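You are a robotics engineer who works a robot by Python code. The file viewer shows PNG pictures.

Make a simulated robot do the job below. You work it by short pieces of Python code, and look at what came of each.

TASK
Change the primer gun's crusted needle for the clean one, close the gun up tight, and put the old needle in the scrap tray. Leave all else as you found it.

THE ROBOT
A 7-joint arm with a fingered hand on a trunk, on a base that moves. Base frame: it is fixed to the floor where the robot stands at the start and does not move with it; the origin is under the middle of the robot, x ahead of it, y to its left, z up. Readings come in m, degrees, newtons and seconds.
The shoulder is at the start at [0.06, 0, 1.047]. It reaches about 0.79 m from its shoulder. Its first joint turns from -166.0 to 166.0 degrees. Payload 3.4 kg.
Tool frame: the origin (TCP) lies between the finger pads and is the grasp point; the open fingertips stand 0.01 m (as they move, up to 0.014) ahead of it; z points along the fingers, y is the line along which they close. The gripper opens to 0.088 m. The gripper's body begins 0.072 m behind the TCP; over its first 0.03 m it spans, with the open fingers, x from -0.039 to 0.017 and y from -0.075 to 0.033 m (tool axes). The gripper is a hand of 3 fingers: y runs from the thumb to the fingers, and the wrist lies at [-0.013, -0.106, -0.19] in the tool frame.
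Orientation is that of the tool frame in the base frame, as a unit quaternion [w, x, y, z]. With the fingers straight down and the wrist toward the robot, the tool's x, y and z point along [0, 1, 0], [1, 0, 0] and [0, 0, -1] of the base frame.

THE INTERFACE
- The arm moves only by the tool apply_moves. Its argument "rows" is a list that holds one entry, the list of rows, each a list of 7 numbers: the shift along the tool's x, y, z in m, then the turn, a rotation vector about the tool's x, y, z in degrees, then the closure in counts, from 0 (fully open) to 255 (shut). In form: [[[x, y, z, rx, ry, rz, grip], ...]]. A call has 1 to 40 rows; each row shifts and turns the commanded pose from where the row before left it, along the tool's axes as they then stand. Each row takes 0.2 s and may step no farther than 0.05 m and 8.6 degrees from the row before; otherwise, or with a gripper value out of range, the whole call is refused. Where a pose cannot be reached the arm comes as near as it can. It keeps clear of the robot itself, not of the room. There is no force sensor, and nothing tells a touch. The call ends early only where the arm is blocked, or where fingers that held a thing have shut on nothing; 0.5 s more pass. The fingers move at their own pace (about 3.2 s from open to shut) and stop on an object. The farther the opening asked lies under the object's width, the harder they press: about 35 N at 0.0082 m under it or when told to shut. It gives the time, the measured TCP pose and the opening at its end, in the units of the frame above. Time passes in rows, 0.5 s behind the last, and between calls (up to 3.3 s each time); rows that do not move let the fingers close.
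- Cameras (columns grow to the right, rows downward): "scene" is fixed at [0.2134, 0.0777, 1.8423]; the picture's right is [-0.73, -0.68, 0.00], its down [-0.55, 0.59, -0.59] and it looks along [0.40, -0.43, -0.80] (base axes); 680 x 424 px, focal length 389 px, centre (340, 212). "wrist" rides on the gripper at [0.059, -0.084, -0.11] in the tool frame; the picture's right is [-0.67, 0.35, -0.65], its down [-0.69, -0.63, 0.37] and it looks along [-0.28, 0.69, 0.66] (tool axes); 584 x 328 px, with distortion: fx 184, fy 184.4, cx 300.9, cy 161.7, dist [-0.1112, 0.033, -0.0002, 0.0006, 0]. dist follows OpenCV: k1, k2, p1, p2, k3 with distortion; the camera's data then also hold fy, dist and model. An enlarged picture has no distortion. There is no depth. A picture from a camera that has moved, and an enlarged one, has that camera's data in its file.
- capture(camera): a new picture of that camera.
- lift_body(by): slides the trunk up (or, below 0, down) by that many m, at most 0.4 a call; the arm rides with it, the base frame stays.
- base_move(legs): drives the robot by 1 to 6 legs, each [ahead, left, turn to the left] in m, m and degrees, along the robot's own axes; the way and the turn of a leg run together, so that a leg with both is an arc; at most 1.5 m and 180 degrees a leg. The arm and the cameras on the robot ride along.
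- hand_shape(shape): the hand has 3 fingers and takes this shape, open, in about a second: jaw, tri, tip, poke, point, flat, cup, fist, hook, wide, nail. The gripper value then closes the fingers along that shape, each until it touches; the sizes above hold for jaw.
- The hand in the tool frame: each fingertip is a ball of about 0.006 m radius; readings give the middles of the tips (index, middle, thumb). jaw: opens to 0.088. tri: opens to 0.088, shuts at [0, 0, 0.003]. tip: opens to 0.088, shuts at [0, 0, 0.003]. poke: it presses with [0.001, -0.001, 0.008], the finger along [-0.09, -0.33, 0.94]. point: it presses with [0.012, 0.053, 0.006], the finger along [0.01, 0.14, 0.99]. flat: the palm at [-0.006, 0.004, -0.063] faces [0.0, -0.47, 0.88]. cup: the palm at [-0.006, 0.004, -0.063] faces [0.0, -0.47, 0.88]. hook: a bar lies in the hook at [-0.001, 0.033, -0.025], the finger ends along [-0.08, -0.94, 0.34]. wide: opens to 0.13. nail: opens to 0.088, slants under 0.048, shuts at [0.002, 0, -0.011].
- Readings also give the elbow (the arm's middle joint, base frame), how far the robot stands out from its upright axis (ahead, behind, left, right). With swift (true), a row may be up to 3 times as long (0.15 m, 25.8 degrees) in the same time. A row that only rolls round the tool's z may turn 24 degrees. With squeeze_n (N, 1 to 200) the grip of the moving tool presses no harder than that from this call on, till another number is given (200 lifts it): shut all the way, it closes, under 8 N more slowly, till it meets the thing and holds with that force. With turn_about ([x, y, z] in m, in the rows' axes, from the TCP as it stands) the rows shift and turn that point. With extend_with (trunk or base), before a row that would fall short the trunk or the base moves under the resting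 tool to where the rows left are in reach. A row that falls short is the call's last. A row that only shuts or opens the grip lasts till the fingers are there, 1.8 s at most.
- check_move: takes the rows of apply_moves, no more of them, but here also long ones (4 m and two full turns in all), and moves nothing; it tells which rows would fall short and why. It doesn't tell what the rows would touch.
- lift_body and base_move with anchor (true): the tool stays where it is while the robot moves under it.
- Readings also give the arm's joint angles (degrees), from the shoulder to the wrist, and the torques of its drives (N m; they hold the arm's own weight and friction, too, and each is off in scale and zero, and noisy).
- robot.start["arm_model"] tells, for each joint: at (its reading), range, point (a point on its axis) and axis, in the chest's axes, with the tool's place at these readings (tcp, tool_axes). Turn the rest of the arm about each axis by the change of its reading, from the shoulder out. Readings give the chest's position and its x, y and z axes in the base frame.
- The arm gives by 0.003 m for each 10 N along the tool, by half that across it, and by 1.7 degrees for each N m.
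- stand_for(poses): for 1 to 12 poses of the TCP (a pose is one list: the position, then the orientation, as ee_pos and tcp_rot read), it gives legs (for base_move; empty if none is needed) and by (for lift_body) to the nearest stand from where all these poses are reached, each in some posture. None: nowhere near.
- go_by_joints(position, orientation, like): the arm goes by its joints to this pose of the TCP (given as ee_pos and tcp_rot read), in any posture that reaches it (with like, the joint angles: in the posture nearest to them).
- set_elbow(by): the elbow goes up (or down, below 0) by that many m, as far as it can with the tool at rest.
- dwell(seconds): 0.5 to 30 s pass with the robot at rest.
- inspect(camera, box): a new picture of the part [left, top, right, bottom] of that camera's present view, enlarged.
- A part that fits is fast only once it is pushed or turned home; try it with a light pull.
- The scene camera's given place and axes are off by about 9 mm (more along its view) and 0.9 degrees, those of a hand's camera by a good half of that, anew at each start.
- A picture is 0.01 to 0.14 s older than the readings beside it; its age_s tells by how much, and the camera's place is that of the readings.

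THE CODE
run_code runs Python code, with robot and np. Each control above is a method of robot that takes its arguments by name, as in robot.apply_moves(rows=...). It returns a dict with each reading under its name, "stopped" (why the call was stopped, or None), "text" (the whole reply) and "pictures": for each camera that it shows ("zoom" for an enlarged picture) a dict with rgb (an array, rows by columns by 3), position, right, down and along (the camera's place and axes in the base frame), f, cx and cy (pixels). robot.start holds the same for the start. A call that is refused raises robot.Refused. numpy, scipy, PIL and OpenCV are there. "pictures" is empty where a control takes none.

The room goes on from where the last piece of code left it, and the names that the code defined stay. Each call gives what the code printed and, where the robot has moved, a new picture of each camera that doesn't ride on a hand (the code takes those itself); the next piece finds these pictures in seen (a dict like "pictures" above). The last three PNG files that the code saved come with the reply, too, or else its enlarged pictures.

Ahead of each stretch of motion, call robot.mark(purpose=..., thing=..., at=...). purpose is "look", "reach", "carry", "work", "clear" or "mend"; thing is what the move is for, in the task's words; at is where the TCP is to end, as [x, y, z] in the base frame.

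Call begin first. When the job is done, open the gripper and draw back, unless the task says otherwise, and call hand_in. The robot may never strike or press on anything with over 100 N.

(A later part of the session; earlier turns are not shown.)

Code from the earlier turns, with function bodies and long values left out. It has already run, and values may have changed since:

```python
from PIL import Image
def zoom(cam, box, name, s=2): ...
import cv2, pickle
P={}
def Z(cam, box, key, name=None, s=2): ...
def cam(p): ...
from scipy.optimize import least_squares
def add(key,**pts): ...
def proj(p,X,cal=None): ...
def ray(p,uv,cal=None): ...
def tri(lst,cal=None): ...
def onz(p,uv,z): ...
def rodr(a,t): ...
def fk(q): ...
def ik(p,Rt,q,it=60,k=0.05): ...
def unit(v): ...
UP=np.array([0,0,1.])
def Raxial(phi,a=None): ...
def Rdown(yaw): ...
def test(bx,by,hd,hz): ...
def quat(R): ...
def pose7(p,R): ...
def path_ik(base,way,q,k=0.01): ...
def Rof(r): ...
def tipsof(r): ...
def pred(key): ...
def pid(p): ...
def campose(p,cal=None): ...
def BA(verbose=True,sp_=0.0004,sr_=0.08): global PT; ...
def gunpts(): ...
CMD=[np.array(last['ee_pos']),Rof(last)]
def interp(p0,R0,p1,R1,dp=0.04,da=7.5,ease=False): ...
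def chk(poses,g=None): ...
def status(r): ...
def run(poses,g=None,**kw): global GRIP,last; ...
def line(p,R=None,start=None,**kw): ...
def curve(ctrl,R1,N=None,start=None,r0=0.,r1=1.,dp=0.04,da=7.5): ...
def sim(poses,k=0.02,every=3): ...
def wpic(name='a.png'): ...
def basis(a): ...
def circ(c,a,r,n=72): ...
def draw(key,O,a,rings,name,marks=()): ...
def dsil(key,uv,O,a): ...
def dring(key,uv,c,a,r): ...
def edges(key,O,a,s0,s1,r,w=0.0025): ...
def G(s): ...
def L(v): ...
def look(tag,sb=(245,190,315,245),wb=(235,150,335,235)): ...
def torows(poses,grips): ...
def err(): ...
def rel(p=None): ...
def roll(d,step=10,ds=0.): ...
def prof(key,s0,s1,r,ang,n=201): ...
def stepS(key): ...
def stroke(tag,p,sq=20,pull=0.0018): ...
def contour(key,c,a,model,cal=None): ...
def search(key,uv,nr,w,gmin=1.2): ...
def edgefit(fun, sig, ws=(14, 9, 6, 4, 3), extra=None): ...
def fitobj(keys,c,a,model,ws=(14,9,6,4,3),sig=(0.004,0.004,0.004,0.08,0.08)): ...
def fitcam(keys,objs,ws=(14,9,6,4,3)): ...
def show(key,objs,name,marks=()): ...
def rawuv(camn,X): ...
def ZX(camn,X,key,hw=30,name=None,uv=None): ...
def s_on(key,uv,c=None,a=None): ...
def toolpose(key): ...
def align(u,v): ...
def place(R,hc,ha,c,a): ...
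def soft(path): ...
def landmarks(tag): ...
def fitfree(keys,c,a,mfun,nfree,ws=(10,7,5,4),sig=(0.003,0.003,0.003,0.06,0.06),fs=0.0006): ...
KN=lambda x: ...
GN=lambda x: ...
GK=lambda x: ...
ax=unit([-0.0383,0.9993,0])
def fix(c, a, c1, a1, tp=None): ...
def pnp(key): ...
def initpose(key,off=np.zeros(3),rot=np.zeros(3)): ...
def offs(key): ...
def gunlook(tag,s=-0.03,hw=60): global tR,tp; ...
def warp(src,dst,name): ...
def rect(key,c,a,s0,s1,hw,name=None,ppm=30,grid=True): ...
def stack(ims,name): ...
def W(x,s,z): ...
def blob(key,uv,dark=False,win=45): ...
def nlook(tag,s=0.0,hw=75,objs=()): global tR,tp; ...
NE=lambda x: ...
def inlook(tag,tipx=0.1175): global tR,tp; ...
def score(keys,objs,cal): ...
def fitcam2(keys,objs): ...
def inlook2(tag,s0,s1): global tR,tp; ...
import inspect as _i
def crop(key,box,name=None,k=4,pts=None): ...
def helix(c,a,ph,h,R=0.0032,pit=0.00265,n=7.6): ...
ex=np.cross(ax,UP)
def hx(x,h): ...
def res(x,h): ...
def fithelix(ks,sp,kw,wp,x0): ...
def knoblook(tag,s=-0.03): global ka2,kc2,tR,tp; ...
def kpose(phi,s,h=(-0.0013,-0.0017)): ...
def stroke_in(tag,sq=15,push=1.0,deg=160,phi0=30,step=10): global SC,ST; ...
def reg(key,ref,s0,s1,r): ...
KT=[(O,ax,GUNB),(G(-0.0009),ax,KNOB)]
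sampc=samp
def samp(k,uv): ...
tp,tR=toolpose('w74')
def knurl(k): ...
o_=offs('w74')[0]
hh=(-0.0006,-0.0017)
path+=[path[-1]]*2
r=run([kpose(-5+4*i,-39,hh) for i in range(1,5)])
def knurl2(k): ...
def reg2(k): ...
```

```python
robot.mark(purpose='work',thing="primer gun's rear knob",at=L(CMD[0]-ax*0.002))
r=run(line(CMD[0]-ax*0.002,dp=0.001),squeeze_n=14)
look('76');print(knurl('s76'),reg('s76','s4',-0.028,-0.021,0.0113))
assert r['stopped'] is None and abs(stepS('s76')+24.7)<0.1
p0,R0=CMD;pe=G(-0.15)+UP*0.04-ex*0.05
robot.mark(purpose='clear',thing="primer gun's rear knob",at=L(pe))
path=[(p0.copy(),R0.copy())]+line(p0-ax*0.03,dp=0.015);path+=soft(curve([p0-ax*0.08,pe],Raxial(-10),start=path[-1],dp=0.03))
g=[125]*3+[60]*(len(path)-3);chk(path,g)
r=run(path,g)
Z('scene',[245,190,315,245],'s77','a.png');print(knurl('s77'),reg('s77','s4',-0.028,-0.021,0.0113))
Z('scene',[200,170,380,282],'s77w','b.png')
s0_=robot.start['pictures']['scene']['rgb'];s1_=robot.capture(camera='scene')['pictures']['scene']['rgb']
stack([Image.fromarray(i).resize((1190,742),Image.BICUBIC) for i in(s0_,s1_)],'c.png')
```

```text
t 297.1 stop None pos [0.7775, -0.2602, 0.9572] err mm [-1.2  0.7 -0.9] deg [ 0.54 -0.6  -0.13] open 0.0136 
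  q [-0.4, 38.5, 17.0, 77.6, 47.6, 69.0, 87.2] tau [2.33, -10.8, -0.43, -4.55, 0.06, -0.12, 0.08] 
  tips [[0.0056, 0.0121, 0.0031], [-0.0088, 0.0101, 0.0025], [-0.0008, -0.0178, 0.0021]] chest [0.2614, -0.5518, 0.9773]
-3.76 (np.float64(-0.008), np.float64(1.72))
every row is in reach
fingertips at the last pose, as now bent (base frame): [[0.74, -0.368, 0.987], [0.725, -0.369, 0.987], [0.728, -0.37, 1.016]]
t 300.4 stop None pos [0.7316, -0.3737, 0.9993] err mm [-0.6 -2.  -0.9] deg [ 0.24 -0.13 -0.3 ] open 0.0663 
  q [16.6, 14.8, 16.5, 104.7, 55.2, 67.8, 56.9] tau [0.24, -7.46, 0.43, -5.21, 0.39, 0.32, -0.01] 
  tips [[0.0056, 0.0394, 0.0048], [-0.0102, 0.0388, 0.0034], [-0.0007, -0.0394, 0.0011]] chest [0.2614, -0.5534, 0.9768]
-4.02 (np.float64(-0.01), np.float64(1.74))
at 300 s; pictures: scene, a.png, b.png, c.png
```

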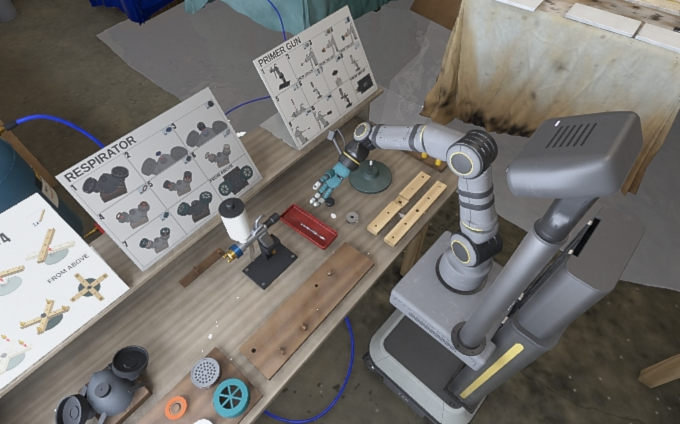

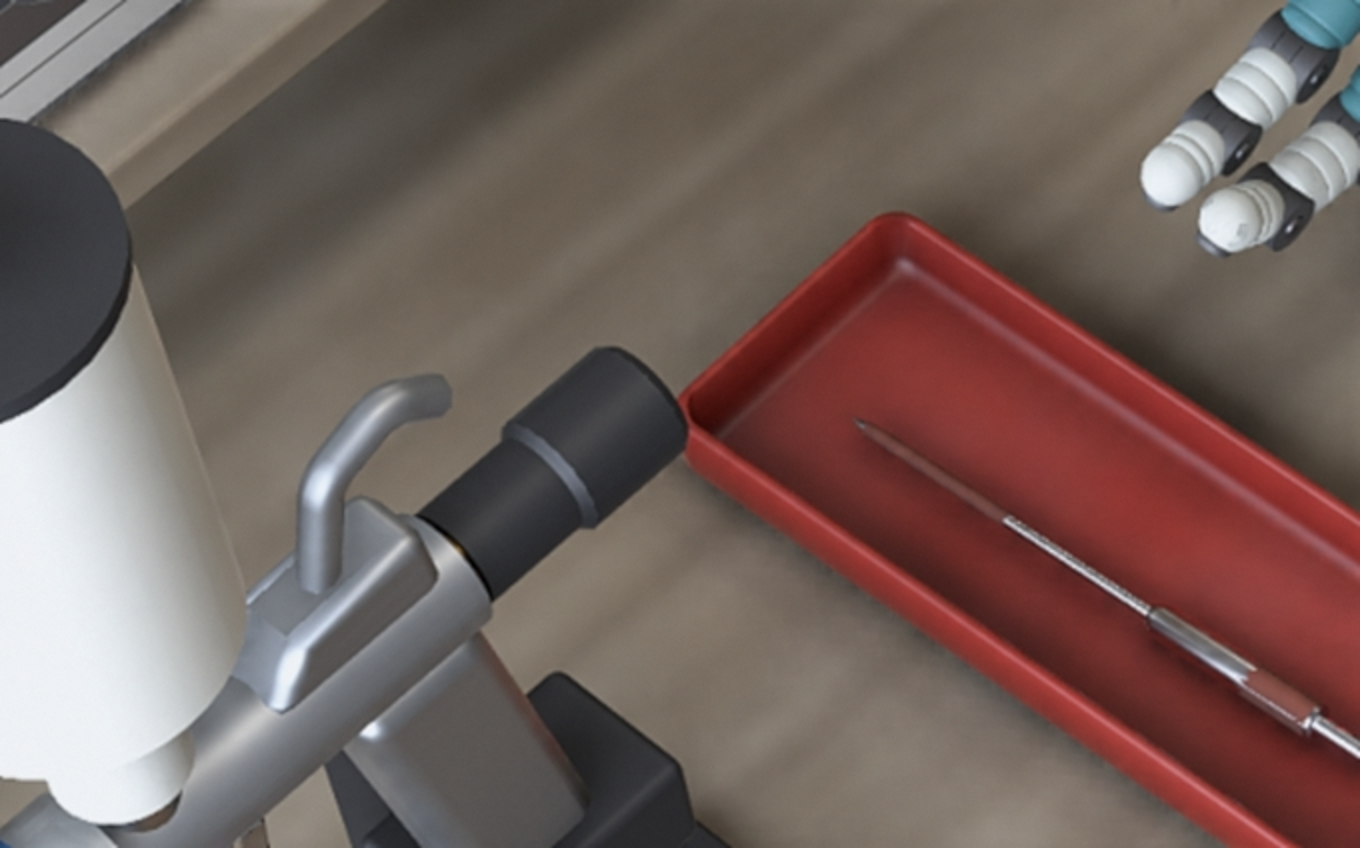

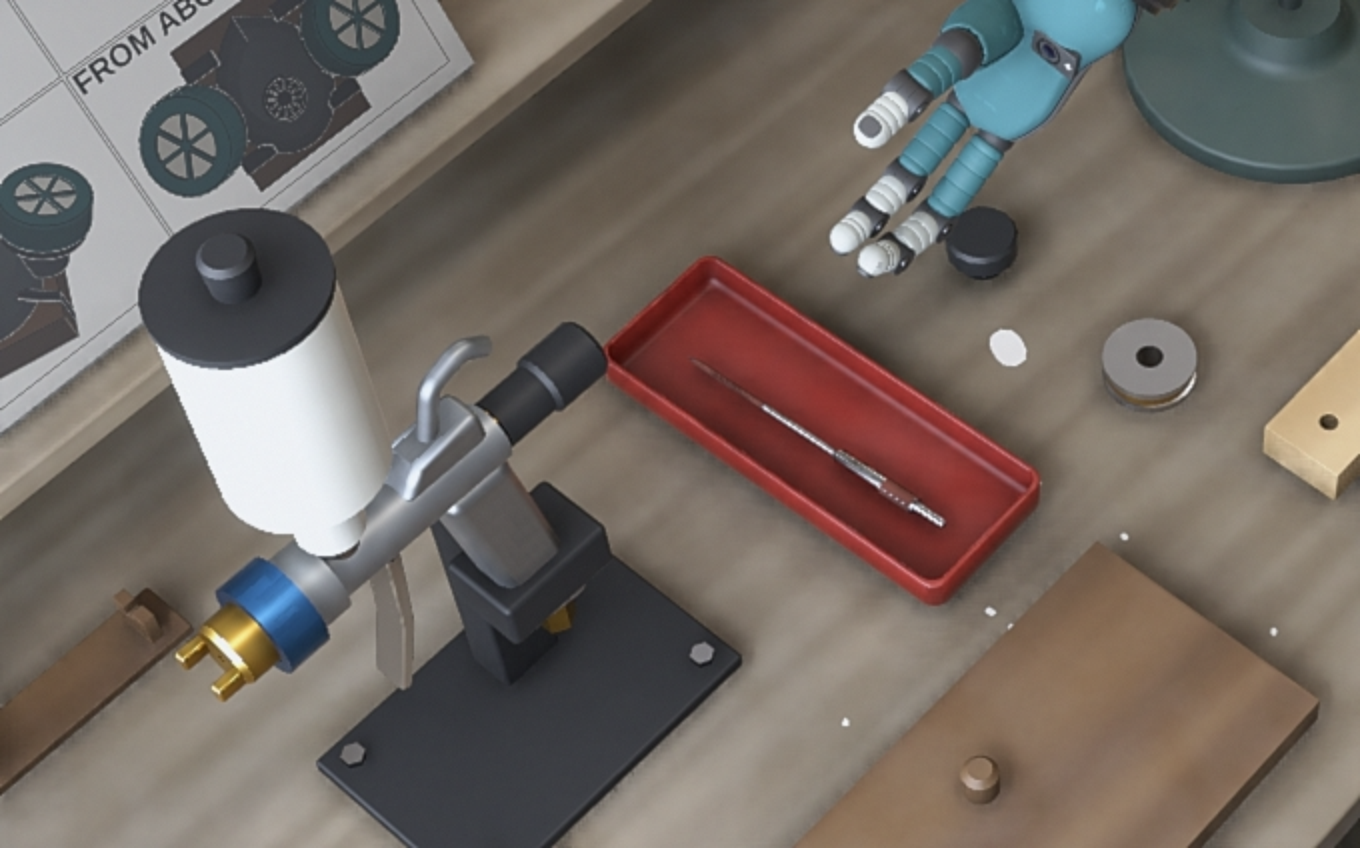

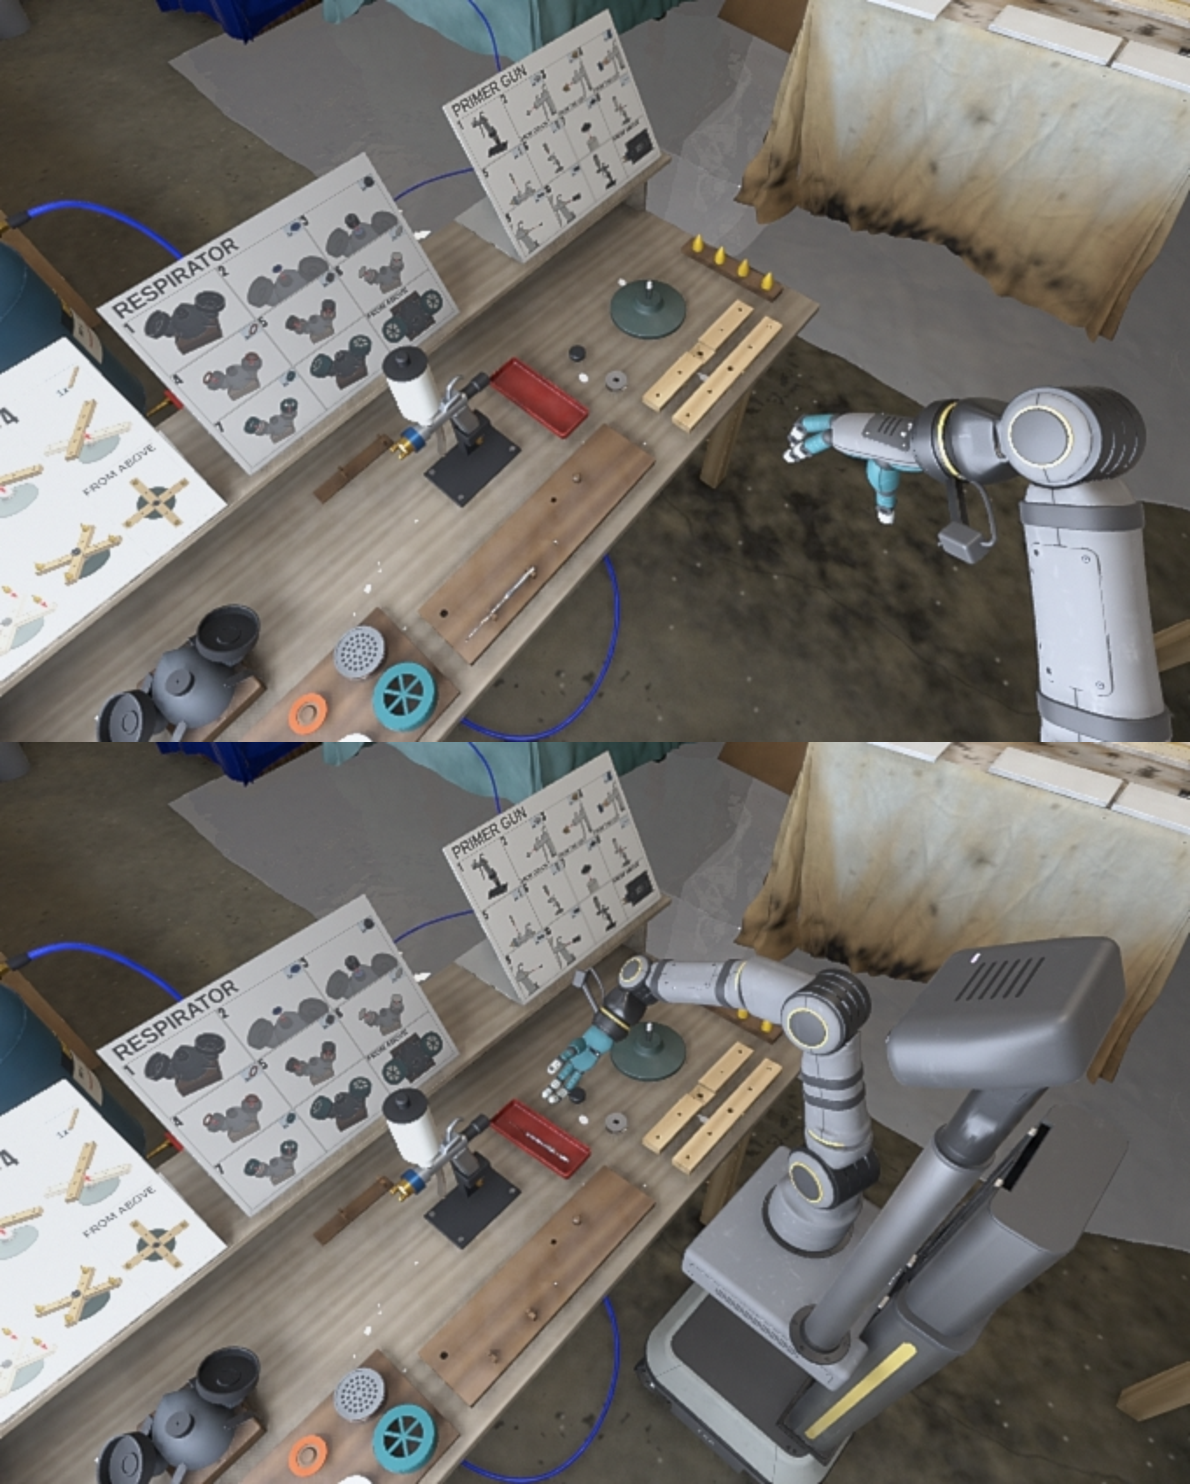

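Request:
hand_in()

```text
Handed in.
```

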